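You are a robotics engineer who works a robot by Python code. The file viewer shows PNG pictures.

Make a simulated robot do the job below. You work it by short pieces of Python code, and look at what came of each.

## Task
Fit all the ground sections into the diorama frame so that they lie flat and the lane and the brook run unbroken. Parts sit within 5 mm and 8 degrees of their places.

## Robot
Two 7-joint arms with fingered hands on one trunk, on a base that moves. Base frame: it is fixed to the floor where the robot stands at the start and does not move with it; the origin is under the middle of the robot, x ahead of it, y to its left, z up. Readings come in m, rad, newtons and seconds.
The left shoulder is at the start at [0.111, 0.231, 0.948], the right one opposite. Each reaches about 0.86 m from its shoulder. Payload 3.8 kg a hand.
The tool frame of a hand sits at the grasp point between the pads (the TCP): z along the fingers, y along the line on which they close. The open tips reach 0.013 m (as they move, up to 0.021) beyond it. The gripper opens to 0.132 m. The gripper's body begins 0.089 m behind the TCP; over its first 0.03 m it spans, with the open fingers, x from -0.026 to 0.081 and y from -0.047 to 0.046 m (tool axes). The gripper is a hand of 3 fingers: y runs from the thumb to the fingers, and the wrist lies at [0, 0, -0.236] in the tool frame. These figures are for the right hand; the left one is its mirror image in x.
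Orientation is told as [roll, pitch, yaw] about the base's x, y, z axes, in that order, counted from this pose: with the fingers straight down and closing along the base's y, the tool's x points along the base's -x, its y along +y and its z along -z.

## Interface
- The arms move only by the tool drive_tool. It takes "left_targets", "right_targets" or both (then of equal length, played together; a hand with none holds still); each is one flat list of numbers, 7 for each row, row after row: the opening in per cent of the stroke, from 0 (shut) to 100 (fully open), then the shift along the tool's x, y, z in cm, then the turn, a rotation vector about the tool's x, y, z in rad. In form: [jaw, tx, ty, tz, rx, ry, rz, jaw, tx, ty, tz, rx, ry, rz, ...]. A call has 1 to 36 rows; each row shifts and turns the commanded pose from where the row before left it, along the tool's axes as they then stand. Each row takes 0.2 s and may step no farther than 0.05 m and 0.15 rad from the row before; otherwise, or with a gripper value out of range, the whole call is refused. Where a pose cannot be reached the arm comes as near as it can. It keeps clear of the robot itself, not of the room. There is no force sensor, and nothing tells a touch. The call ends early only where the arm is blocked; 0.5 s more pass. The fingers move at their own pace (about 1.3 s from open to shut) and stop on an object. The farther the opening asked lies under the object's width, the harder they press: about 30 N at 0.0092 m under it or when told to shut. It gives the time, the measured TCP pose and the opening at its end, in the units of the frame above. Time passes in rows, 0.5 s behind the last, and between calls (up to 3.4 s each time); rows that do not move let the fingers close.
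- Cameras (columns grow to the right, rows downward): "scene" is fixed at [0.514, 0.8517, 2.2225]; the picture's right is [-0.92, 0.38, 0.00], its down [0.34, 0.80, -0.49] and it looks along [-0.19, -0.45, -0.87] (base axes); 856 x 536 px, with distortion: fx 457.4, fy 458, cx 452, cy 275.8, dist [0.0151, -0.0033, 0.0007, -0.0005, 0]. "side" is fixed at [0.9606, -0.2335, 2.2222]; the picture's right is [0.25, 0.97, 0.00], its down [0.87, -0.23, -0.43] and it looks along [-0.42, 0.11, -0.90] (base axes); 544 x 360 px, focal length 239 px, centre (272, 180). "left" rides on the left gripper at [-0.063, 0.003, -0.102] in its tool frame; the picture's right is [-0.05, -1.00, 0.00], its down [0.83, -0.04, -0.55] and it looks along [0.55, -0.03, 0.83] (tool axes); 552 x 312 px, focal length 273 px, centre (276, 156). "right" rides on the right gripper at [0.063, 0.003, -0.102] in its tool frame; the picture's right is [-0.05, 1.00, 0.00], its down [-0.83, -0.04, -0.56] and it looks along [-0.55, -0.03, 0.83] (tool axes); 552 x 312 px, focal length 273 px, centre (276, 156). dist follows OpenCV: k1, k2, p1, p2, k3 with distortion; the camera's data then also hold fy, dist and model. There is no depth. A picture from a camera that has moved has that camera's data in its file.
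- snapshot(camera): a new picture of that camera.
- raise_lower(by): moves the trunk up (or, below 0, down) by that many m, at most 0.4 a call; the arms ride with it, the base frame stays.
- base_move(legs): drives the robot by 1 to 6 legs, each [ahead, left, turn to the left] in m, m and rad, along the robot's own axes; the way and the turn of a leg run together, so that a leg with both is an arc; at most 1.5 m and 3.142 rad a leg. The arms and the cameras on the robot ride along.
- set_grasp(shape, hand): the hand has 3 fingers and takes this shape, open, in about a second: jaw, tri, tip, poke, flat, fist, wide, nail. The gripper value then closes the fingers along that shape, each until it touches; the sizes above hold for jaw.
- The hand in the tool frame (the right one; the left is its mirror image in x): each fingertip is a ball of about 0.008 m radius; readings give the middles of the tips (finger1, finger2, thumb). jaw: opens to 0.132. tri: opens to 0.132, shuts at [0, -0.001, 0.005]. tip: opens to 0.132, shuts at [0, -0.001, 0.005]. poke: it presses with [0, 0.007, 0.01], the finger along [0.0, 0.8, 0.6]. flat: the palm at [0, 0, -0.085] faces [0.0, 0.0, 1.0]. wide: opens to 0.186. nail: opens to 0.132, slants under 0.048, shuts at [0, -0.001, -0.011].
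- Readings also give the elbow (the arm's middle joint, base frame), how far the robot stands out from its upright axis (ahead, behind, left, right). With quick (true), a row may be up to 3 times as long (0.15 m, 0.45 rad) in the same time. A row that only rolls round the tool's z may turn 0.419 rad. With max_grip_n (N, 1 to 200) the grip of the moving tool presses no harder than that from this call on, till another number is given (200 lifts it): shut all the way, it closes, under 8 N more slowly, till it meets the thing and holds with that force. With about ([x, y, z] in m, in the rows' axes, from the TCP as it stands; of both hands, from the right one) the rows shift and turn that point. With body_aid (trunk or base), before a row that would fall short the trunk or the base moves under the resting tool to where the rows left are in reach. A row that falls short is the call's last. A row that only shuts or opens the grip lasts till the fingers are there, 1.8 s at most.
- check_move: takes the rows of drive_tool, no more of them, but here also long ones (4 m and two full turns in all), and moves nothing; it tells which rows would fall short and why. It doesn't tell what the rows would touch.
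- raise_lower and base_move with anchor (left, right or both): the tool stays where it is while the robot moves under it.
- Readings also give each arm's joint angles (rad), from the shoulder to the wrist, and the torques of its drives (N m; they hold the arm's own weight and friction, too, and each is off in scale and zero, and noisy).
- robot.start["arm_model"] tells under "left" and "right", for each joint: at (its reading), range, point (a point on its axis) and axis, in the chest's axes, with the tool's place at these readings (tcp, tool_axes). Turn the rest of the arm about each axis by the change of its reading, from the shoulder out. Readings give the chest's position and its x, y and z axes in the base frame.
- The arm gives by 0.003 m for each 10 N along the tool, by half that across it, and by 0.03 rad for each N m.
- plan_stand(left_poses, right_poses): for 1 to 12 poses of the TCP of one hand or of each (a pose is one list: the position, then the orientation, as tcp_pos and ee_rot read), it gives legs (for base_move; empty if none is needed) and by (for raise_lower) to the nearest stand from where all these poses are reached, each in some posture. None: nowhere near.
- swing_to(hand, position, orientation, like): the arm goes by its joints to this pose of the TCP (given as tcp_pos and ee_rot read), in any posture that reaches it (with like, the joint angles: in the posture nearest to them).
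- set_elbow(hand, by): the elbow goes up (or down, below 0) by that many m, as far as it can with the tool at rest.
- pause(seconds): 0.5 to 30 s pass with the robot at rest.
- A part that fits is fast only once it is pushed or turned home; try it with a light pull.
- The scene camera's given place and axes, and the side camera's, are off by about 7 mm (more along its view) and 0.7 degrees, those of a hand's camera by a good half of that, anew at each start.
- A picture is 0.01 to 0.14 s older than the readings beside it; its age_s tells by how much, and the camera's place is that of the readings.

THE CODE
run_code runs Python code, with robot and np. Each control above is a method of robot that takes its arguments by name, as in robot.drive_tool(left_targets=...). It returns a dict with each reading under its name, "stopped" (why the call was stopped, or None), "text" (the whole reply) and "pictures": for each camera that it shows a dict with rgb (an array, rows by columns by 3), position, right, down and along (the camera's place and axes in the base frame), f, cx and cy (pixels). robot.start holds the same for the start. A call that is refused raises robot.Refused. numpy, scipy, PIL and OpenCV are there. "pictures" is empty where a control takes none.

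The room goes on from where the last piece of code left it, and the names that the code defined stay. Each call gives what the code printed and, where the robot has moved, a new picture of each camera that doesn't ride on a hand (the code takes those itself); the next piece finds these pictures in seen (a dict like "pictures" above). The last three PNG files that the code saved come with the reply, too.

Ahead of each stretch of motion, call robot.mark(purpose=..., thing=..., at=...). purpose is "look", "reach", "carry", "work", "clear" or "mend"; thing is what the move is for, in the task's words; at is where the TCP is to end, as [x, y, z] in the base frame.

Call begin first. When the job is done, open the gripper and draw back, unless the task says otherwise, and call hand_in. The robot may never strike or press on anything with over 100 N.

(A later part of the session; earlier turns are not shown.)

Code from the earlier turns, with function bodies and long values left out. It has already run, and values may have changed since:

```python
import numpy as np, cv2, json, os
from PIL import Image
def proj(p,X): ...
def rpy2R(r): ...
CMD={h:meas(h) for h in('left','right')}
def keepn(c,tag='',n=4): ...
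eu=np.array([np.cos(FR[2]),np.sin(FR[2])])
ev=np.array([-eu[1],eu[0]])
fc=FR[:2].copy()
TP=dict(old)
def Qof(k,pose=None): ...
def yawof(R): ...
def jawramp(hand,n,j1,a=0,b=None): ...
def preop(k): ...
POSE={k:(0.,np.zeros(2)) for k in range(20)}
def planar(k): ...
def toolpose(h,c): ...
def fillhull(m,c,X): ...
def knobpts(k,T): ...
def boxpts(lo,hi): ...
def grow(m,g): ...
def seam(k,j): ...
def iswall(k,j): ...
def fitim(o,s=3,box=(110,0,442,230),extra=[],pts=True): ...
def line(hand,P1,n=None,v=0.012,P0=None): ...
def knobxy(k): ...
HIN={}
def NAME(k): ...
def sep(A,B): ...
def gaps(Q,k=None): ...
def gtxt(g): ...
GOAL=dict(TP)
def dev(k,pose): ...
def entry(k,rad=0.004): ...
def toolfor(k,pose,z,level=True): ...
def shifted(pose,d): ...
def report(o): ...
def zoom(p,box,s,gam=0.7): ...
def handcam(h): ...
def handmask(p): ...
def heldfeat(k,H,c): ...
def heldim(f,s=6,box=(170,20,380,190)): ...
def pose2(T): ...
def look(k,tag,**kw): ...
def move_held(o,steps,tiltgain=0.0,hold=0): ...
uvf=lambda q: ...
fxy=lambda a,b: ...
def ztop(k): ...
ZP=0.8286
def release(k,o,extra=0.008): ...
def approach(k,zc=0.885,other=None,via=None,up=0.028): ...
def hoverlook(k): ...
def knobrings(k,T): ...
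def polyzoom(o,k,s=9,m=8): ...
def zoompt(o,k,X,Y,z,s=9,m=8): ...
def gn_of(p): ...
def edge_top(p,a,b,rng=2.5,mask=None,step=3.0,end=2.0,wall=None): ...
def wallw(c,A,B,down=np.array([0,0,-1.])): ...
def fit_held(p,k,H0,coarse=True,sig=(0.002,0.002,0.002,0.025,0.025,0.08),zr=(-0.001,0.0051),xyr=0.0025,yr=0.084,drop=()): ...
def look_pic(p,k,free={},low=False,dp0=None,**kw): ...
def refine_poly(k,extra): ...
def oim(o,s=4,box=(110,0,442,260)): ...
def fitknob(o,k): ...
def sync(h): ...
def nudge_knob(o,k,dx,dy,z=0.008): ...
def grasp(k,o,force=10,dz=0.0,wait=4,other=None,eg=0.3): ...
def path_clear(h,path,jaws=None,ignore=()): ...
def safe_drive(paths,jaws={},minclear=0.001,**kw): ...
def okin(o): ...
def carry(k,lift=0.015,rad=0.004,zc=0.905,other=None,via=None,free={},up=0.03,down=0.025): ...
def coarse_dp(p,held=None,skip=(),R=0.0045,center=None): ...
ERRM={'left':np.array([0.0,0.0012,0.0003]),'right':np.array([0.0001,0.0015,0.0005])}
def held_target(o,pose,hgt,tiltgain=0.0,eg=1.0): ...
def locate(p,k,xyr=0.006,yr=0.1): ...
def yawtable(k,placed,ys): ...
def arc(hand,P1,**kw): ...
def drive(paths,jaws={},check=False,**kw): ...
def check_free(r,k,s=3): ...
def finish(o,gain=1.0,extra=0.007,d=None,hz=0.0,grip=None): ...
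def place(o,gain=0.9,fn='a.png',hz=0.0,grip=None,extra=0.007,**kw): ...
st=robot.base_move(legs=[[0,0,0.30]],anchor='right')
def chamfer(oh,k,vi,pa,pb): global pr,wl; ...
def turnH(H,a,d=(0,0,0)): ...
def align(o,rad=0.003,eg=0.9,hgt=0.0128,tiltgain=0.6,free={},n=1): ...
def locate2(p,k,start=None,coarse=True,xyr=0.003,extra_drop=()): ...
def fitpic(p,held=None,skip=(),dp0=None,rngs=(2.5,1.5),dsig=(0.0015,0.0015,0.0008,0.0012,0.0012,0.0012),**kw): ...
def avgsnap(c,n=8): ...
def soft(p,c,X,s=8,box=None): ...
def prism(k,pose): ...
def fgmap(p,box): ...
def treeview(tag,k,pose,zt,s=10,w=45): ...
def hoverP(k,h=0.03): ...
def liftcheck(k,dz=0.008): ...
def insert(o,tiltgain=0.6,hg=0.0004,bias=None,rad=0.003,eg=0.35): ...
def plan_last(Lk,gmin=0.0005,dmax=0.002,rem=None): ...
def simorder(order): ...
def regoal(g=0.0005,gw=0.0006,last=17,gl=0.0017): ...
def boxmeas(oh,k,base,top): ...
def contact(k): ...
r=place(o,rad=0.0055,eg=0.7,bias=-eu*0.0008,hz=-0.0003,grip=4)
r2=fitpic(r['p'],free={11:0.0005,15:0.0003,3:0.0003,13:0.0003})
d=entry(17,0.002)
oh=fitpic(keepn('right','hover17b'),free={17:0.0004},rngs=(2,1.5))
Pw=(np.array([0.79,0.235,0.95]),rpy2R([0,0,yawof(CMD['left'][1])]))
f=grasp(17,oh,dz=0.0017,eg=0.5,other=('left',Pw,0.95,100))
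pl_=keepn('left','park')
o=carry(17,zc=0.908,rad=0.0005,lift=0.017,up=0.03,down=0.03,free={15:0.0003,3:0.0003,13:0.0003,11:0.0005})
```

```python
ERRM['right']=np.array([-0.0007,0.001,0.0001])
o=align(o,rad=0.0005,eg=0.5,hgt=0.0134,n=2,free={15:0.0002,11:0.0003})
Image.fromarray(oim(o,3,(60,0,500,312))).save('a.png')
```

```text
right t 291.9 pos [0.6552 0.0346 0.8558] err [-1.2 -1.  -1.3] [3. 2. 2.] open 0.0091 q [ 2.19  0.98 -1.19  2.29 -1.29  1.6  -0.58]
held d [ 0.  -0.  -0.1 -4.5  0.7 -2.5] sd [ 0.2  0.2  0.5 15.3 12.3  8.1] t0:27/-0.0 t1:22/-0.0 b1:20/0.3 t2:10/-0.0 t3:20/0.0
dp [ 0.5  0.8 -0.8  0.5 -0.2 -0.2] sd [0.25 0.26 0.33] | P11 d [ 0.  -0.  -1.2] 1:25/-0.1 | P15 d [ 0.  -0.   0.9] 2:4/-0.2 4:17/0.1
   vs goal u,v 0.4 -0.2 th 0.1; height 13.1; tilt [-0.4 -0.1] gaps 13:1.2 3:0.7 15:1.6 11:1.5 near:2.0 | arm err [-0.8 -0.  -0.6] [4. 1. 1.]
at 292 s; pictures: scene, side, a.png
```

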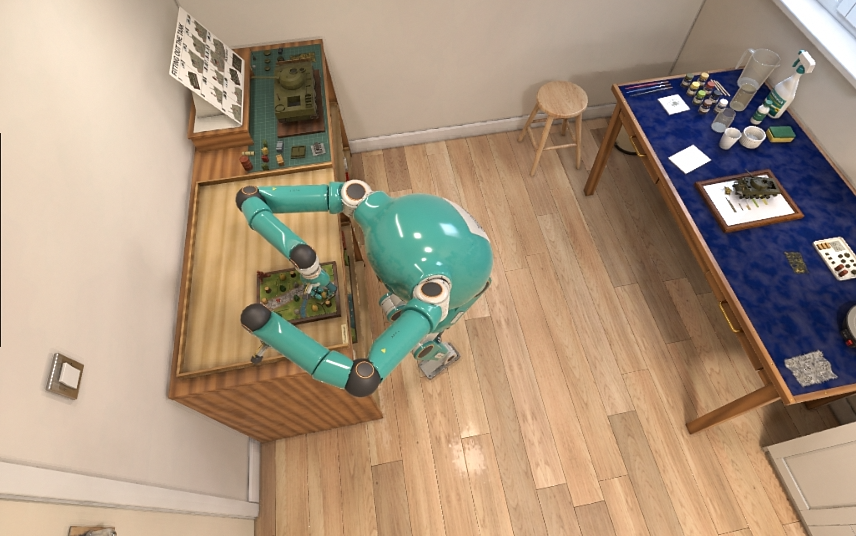

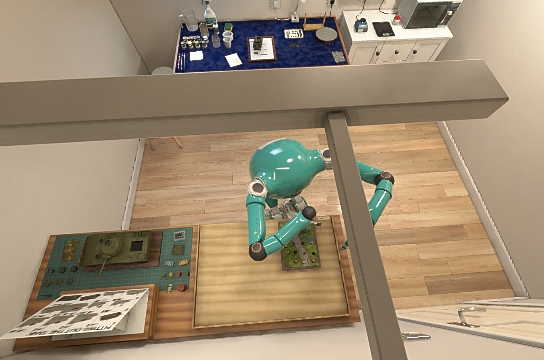

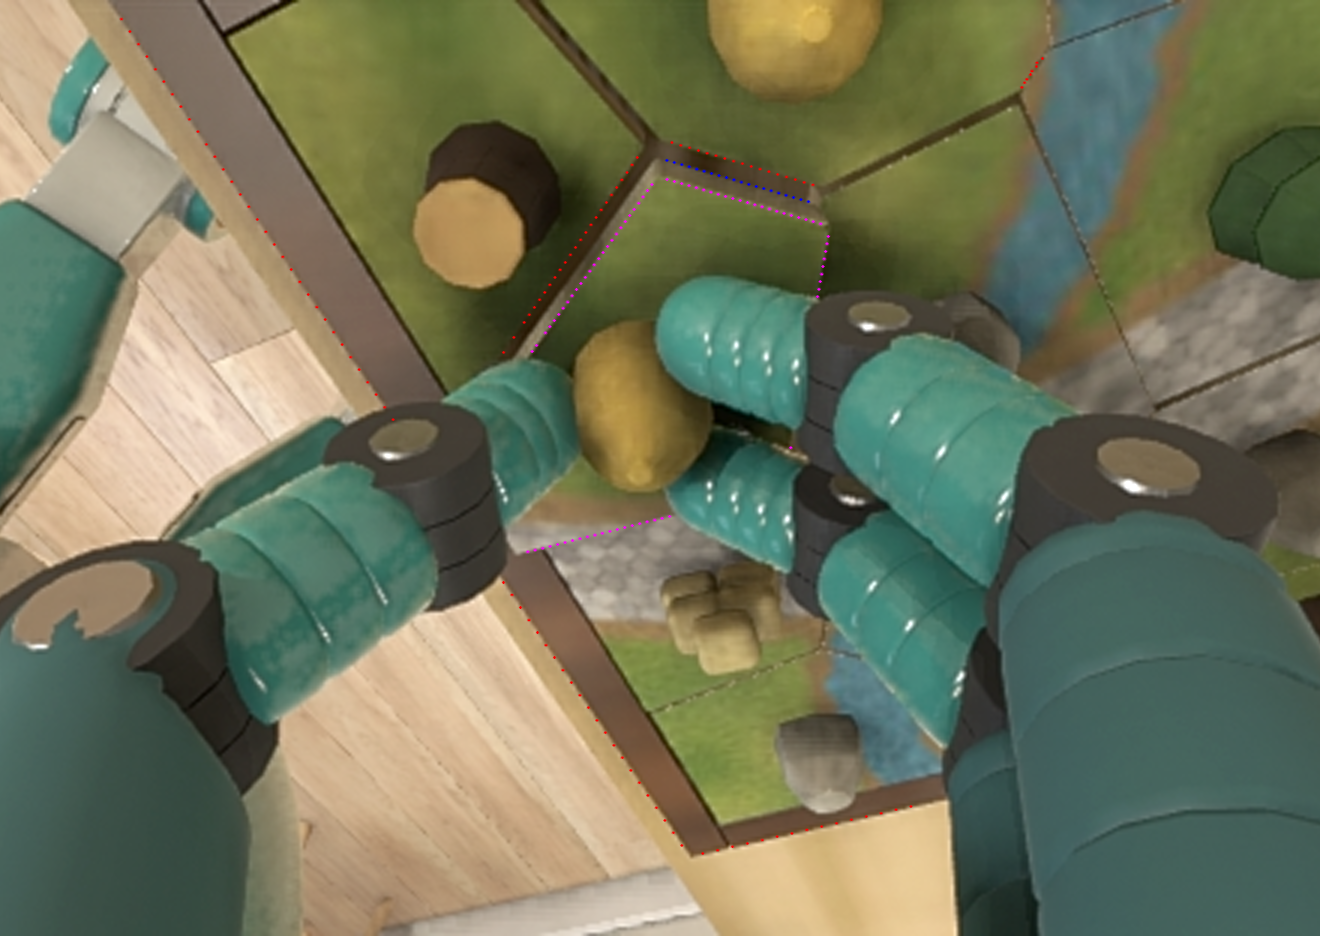

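```python
k=17;h='right';regoal();gp=shifted(GOAL[k],-eu*0.0002-ev*0.0001);print(gtxt(gaps(Qof(k,{k:gp}),k)))
P1=held_target(o,gp,0.0122,0.5,0.9);P2=held_target(o,gp,0.0003,0.5,0.9)
drive({h:[P1]+line(h,P2,4,P0=P1)})
p=keepn(h,'in17');f=fit_held(p,17,HIN[17],coarse=False,sig=(0.0005,0.0005,0.0004,0.01,0.01,0.025),drop=[('b',j) for j in range(6)]);print(f['txt'])
o2=fitpic(p,held=(17,*HIN[17]));print(o2['txt']);o2['f']=f;report(o2)
Image.fromarray(zoom(p,(100,0,460,280),4)).save('a.png')
```

```text
13:1.3 3:1.2 15:2.0 11:1.1 near:1.4
right t 293.2 pos [0.657  0.0339 0.8431] err [ 1.1 -1.7 -1.2] [ 4. -2.  4.] open 0.0091 q [ 2.14  0.97 -1.22  2.3  -1.35  1.57 -0.58]
held d [ 0.  -0.1 -0.1  1.4 -3.3  0.7] sd [0.1 0.1 0.3 8.8 7.9 7.2] t0:24/-0.1 t1:22/-0.0 t2:2/0.1 t3:20/-0.1
dp [ 1.6  0.8 -0.2 -0.  -0.2 -0.2] sd [0.43 0.43 0.42]
   vs goal u,v 1.4 -0.4 th 0.1; height 0.2; tilt [-0.3 -0.2] gaps 13:1.1 3:-0.4 15:1.2 11:2.2 near:3.0 | arm err [ 0.7 -0.5 -0.6] [ 6. -2.  3.]
at 293 s; pictures: scene, side, a.png
```

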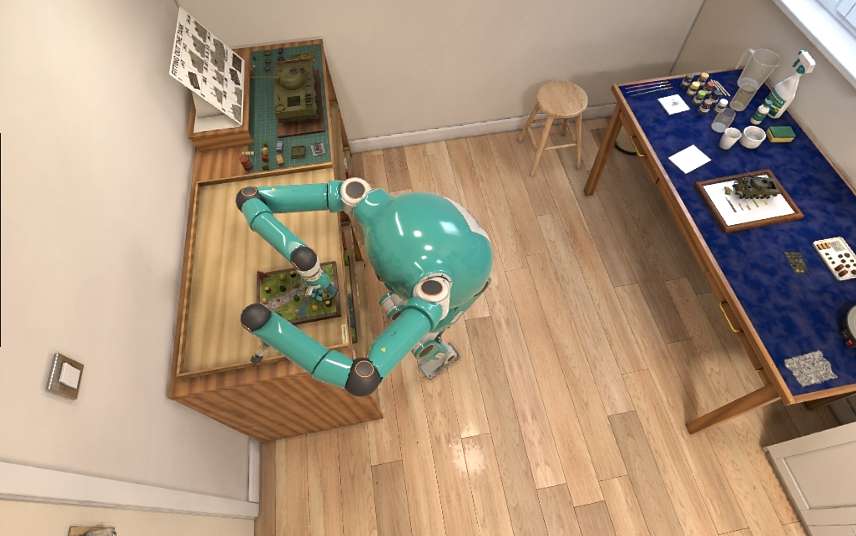

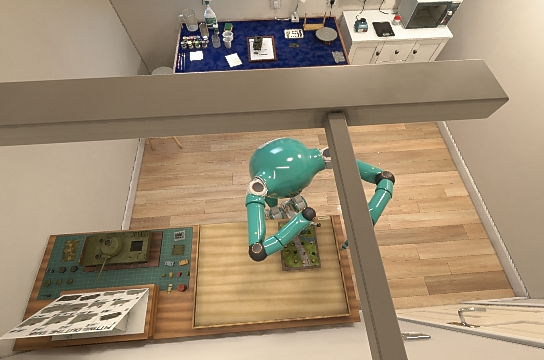

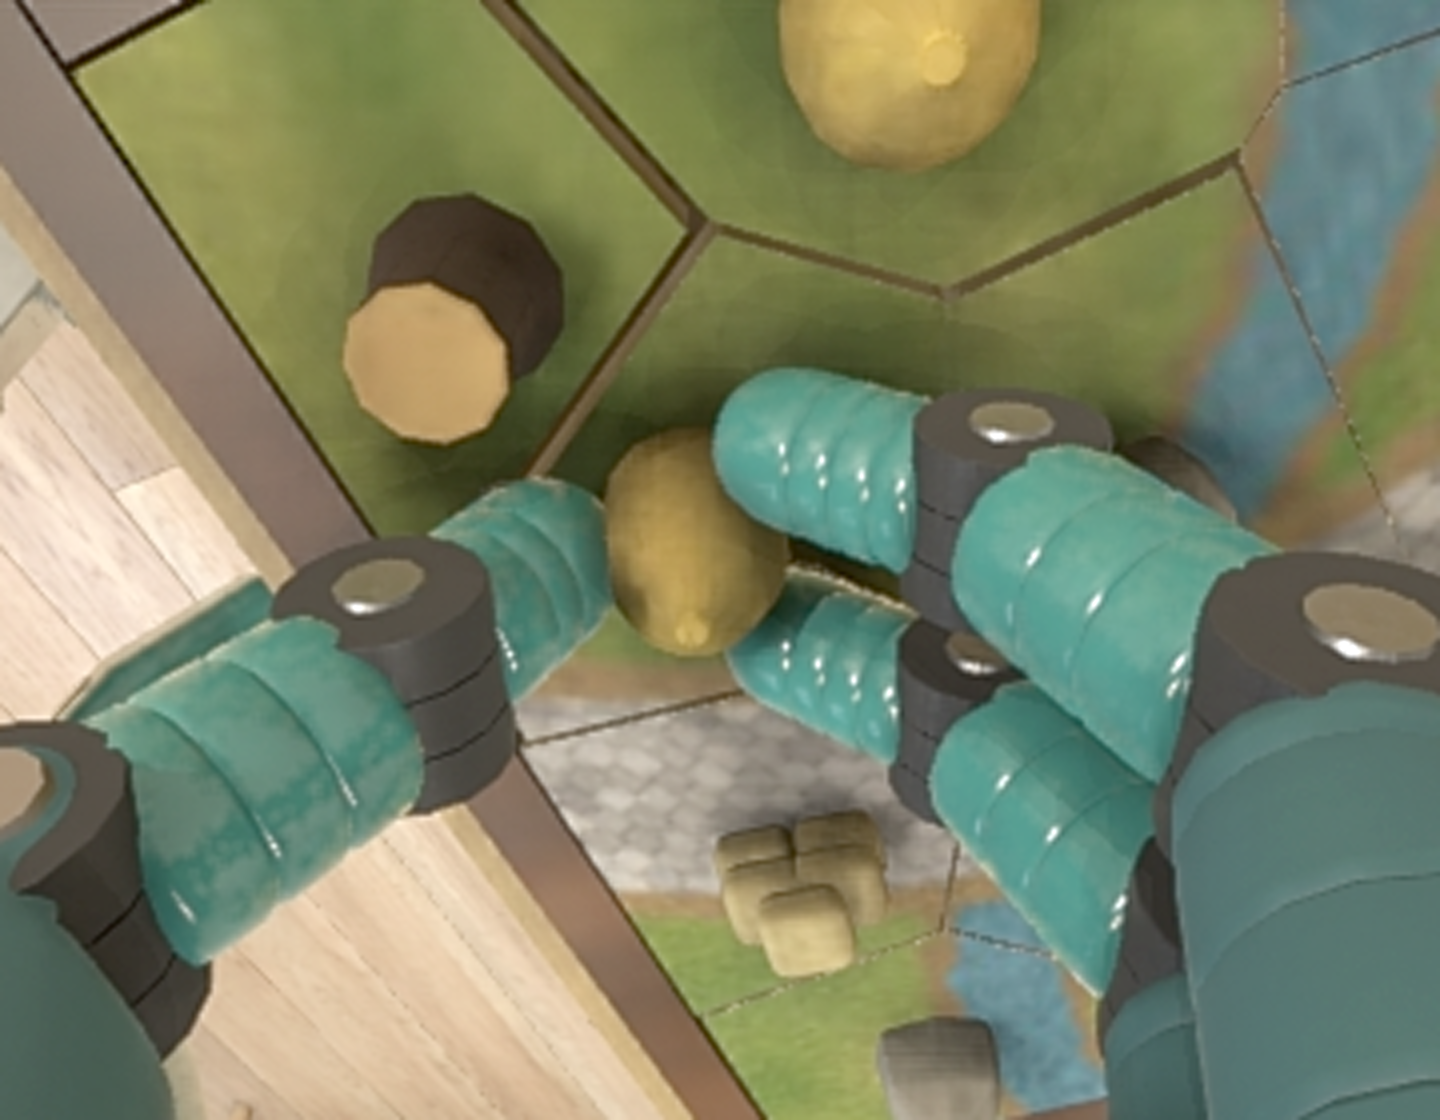

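```python
r=finish(o2,gain=0.7,hz=-0.0002,grip=4)
Image.fromarray(zoom(r['p'],(0,0,552,312),3)).save('a.png')
print(st['right_fingertips'])
```

```text
open 0.0226 dp [ 0.5 -0.2 -0.2  0.1 -0.1 -0.1] sd [0.55 0.7  0.57]
   placed: dev [ 0.1  0.4 -0.1] gaps 13:1.4 3:1.1 15:1.8 11:1.1 near:1.6
[[0.0128, 0.019, 0.0054], [-0.0124, 0.0201, 0.0045], [-0.0001, -0.0201, 0.0041]]
at 295 s; pictures: scene, side, a.png
```

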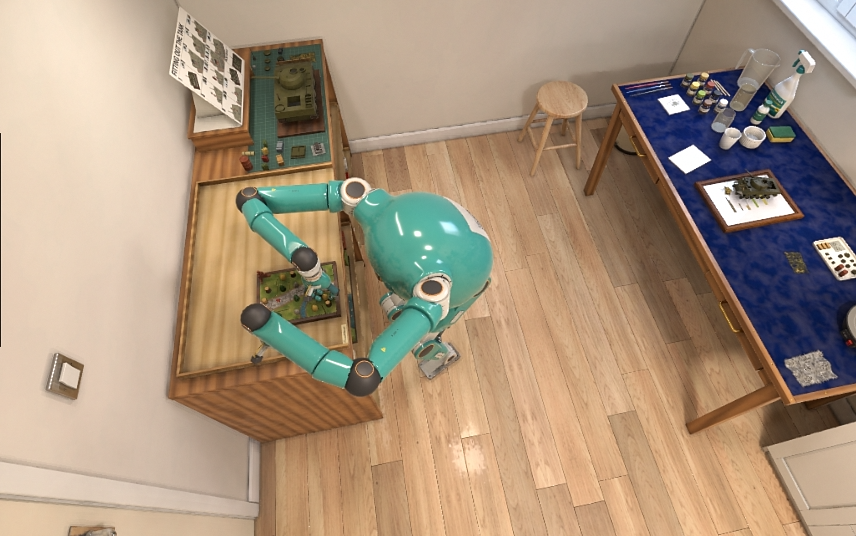

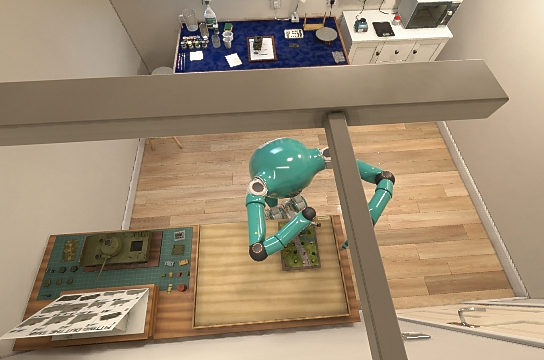

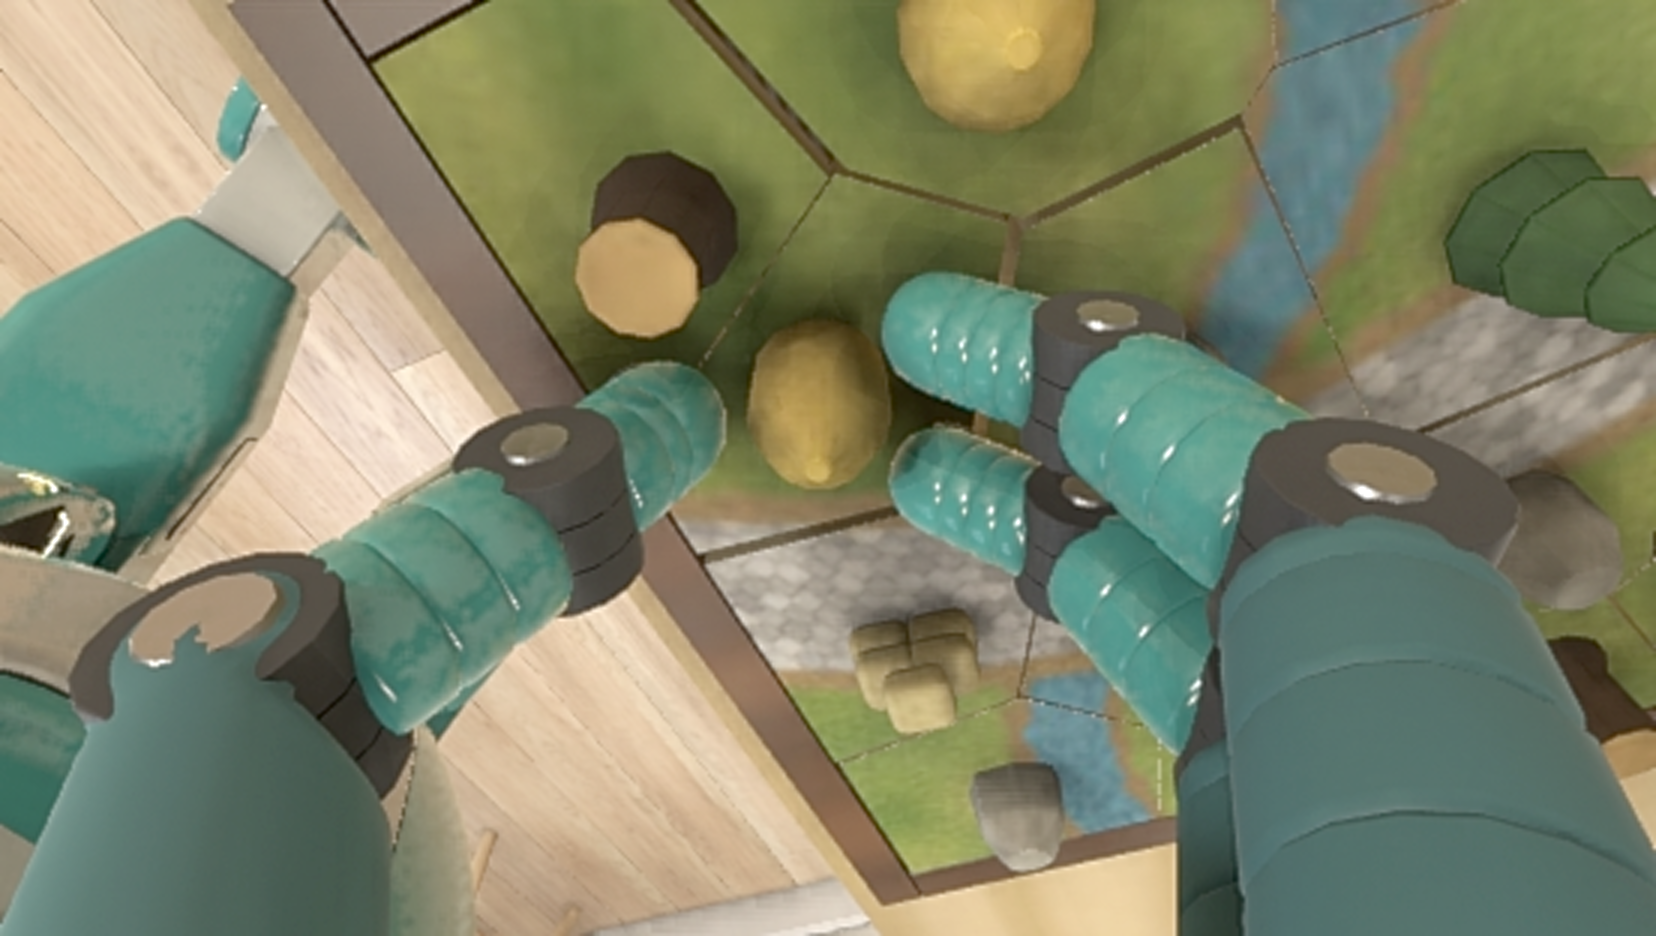

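```python
Pw=(np.array([0.73,-0.165,1.0]),rpy2R([0,0,np.radians(105)]))
n,s=arc('right',Pw,zc=1.0,up=0.05,down=0.0)
robot.mark(purpose="clear",thing="ground sections in the diorama frame",at=Pw[0].tolist())
safe_drive({'right':s(n)},{'right':jawramp('right',n,100,6,n-3)},max_grip_n=10)
pf=keepn('right','final',n=8)
Image.fromarray(zoom(pf,(0,0,552,312),3)).save('a.png')
print(st['left_opening'],st['right_opening'])
```

```text
clearance right 8.9 (11, 0) rows 24
right t 300.2 pos [ 0.73   -0.1653  1.0006] err [ 0.  -0.3  0.6] [ 4.  0. -7.] open 0.1315 q [ 2.52  1.69 -1.28  2.12 -0.96  1.87  1.04]
0.1316 0.1315
at 300 s; pictures: scene, side, a.png
```

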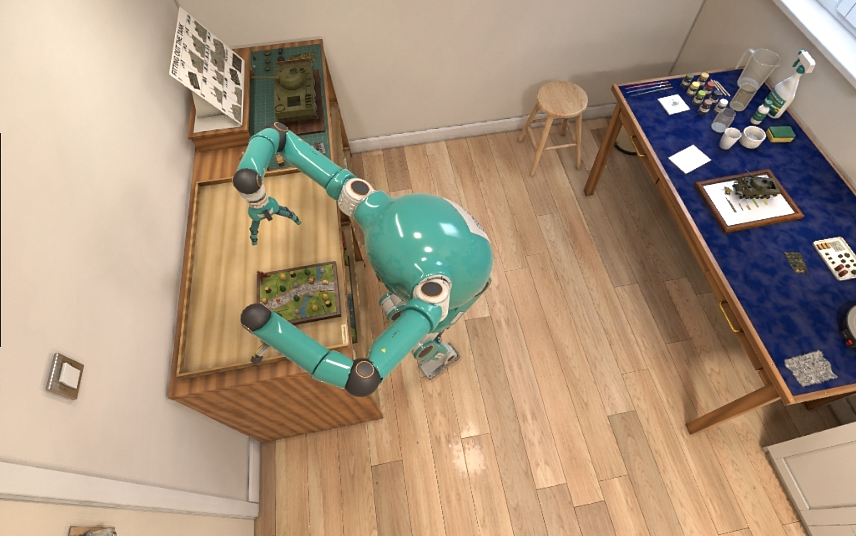

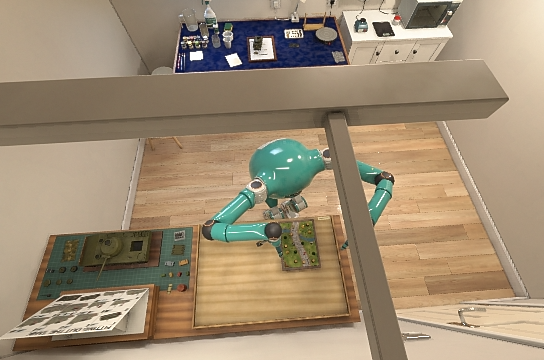

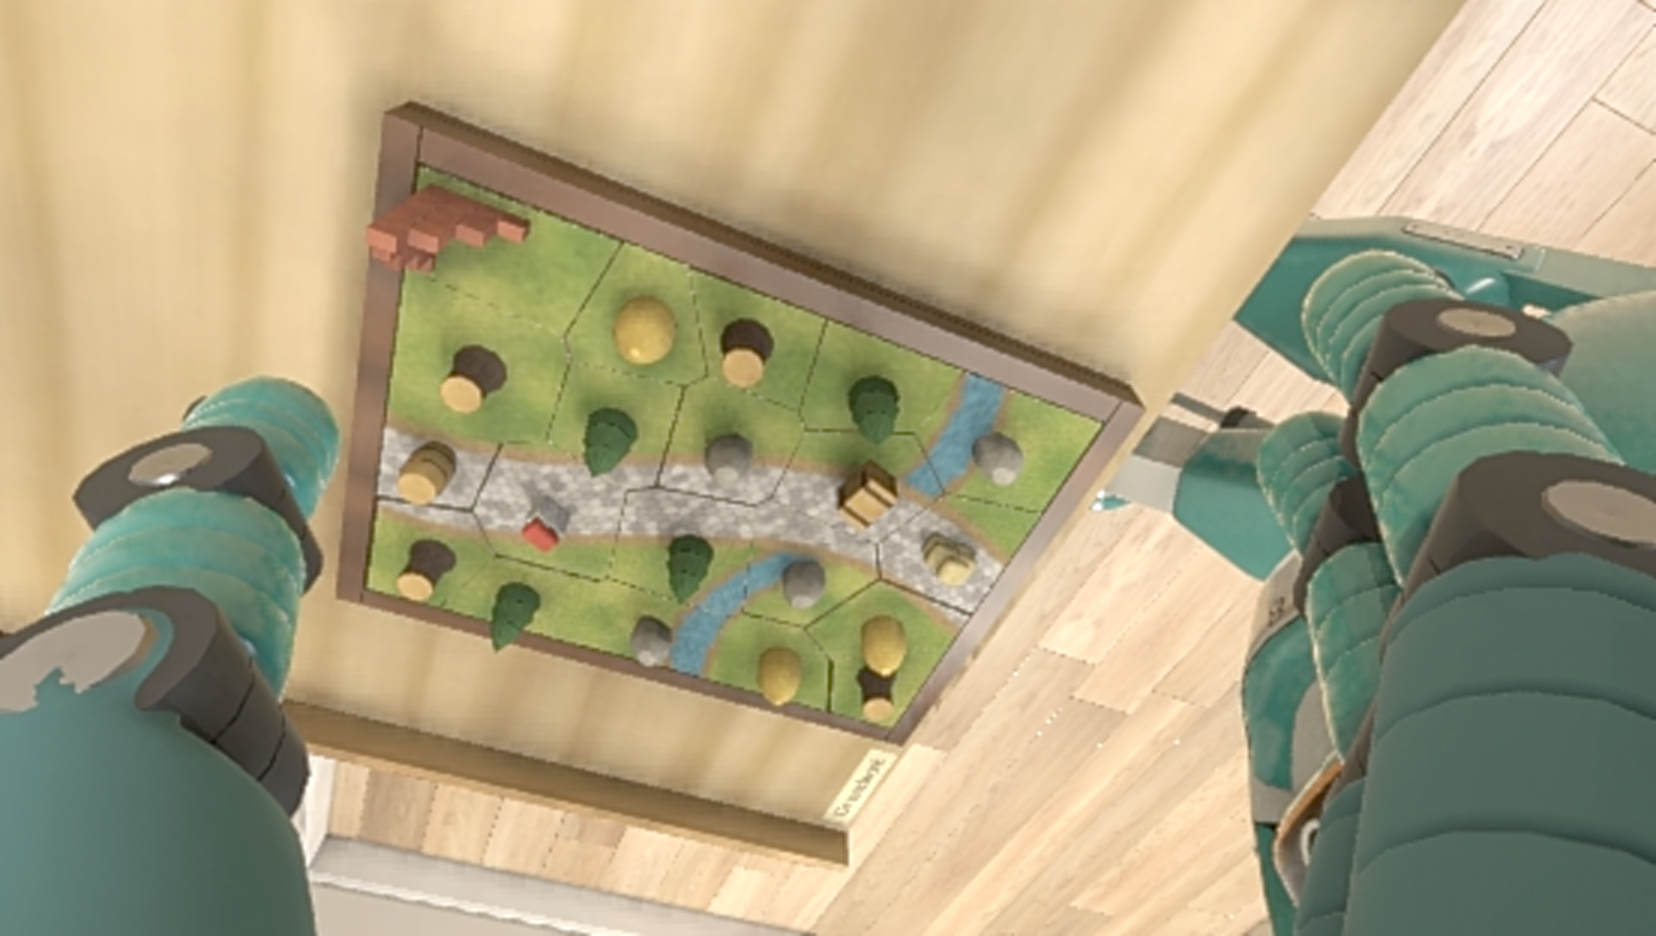

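```python
of=fitpic(pf);print(of['txt']);c=of['c'];res=0.00025
H=int(0.29/res);W=int(0.23/res);U,Vv=np.meshgrid(0.145-np.arange(H)*res,0.115-np.arange(W)*res,indexing='ij');X=fc+U[...,None]*eu+Vv[...,None]*ev
uv=proj(c,np.concatenate([X,np.full((H,W,1),ZP)],-1)).astype(np.float32);im=cv2.remap(pf['rgb'],uv[...,0],uv[...,1],cv2.INTER_CUBIC);im2=im.copy()
topx=lambda P:np.c_[(0.115-(P-fc)@ev)/res,(0.145-(P-fc)@eu)/res]
for k in range(20):
    for v in topx(Qof(k,TP)):cv2.circle(im2,tuple((v*16).astype(int).tolist()),40,(255,0,255),-1,cv2.LINE_AA,4)
Image.fromarray(np.hstack([im,im2])).save('a.png')
print({k:dev(k,POSE[k]).tolist() for k in range(19)})
ps=avgsnap('scene');pd_=avgsnap('side');s0=robot.start['pictures']
Image.fromarray(np.vstack([np.hstack([zoom({'rgb':q},(160,0,400,200),4),zoom({'rgb':w},(10,205,250,345),4)[:560].repeat(1,0) if False else cv2.resize(w[205:345,10:250],(1371,800),interpolation=cv2.INTER_CUBIC)]) for q,w in((s0['scene']['rgb'],s0['side']['rgb']),(ps['rgb'],pd_['rgb']))])).resize((1750,1200)).save('b.png')
```

```text
dp [-0.   0.3 -0.3 -0.2  0.   0. ] sd [0.53 0.5  0.49]
{0: [0.2, -0.2, -1.2], 1: [0.3, -0.4, 0.5], 2: [-0.4, -0.5, -1.0], 3: [0.3, -0.3, -0.3], 4: [-1.0, -0.7, 0.8], 5: [0.4, -0.6, 0.1], 6: [-0.3, -0.6, 0.4], 7: [0.0, -0.4, 0.1], 8: [0.5, -0.4, 1.0], 9: [-0.1, 0.3, -0.2], 10: [0.5, -0.5, 0.9], 11: [-0.6, 0.4, 0.0], 12: [0.5, -2.0, 0.2], 13: [-0.4, -0.7, -0.4], 14: [-0.3, 0.3, 0.3], 15: [1.3, 0.4, -0.3], 16: [-0.1, -0.7, 0.1], 17: [0.1, 0.4, -0.1], 18: [-0.1, -1.5, 0.4]}
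at 300 s; pictures: a.png, b.png
```

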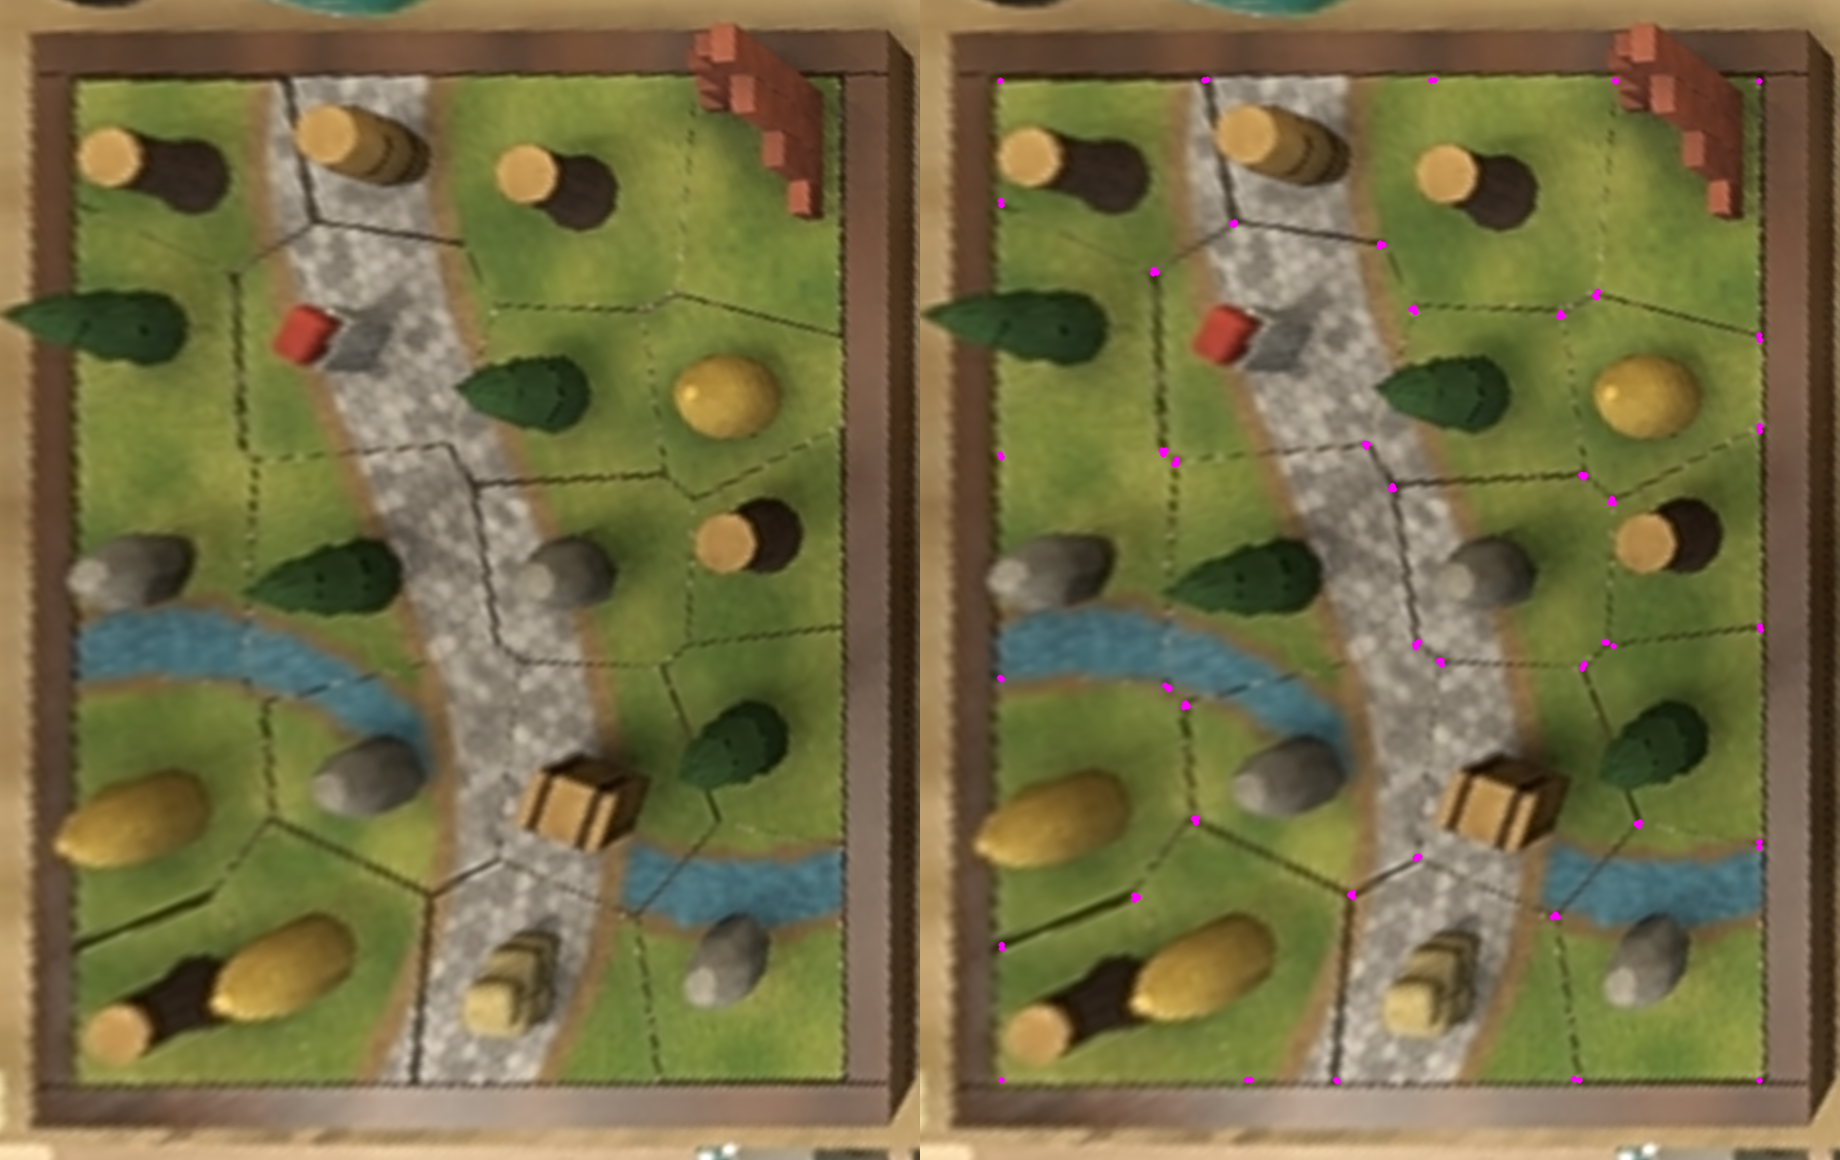

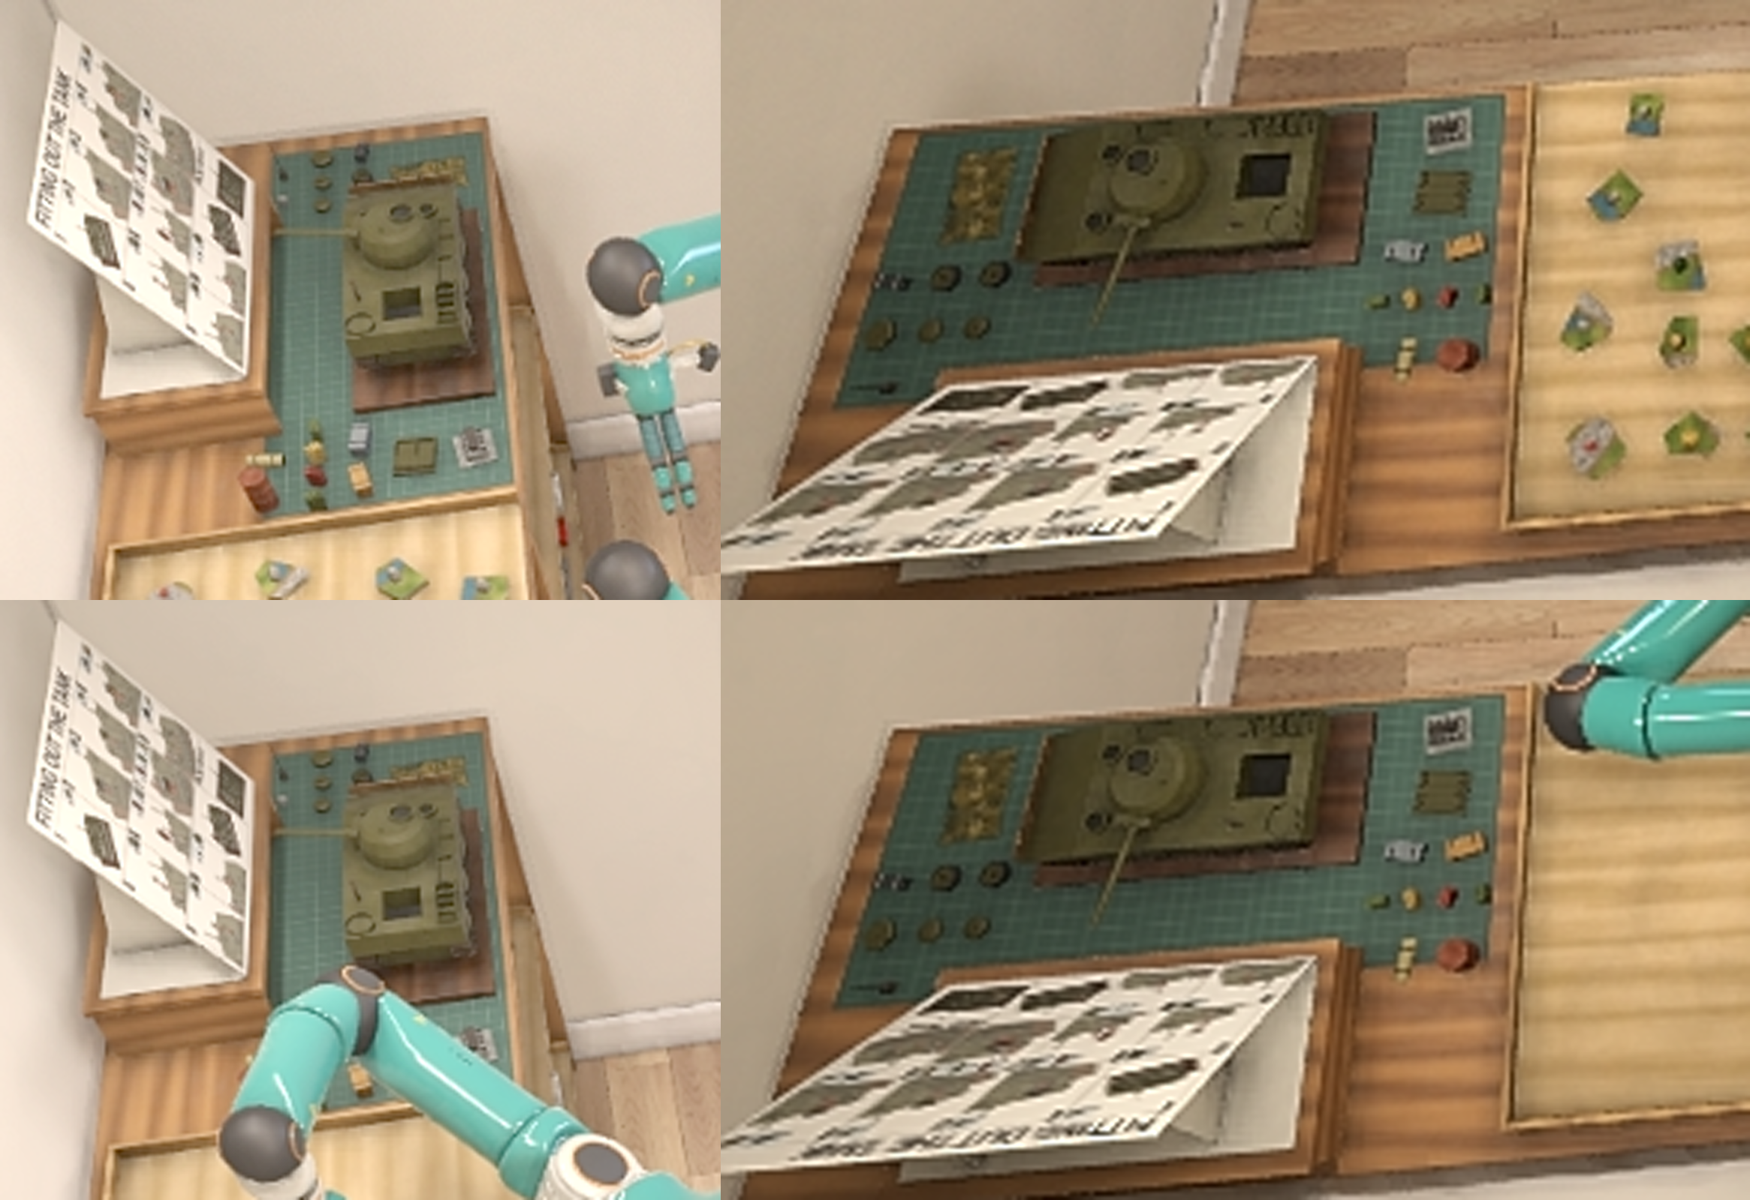

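Request:
hand_in()

```text
Handed in.
```

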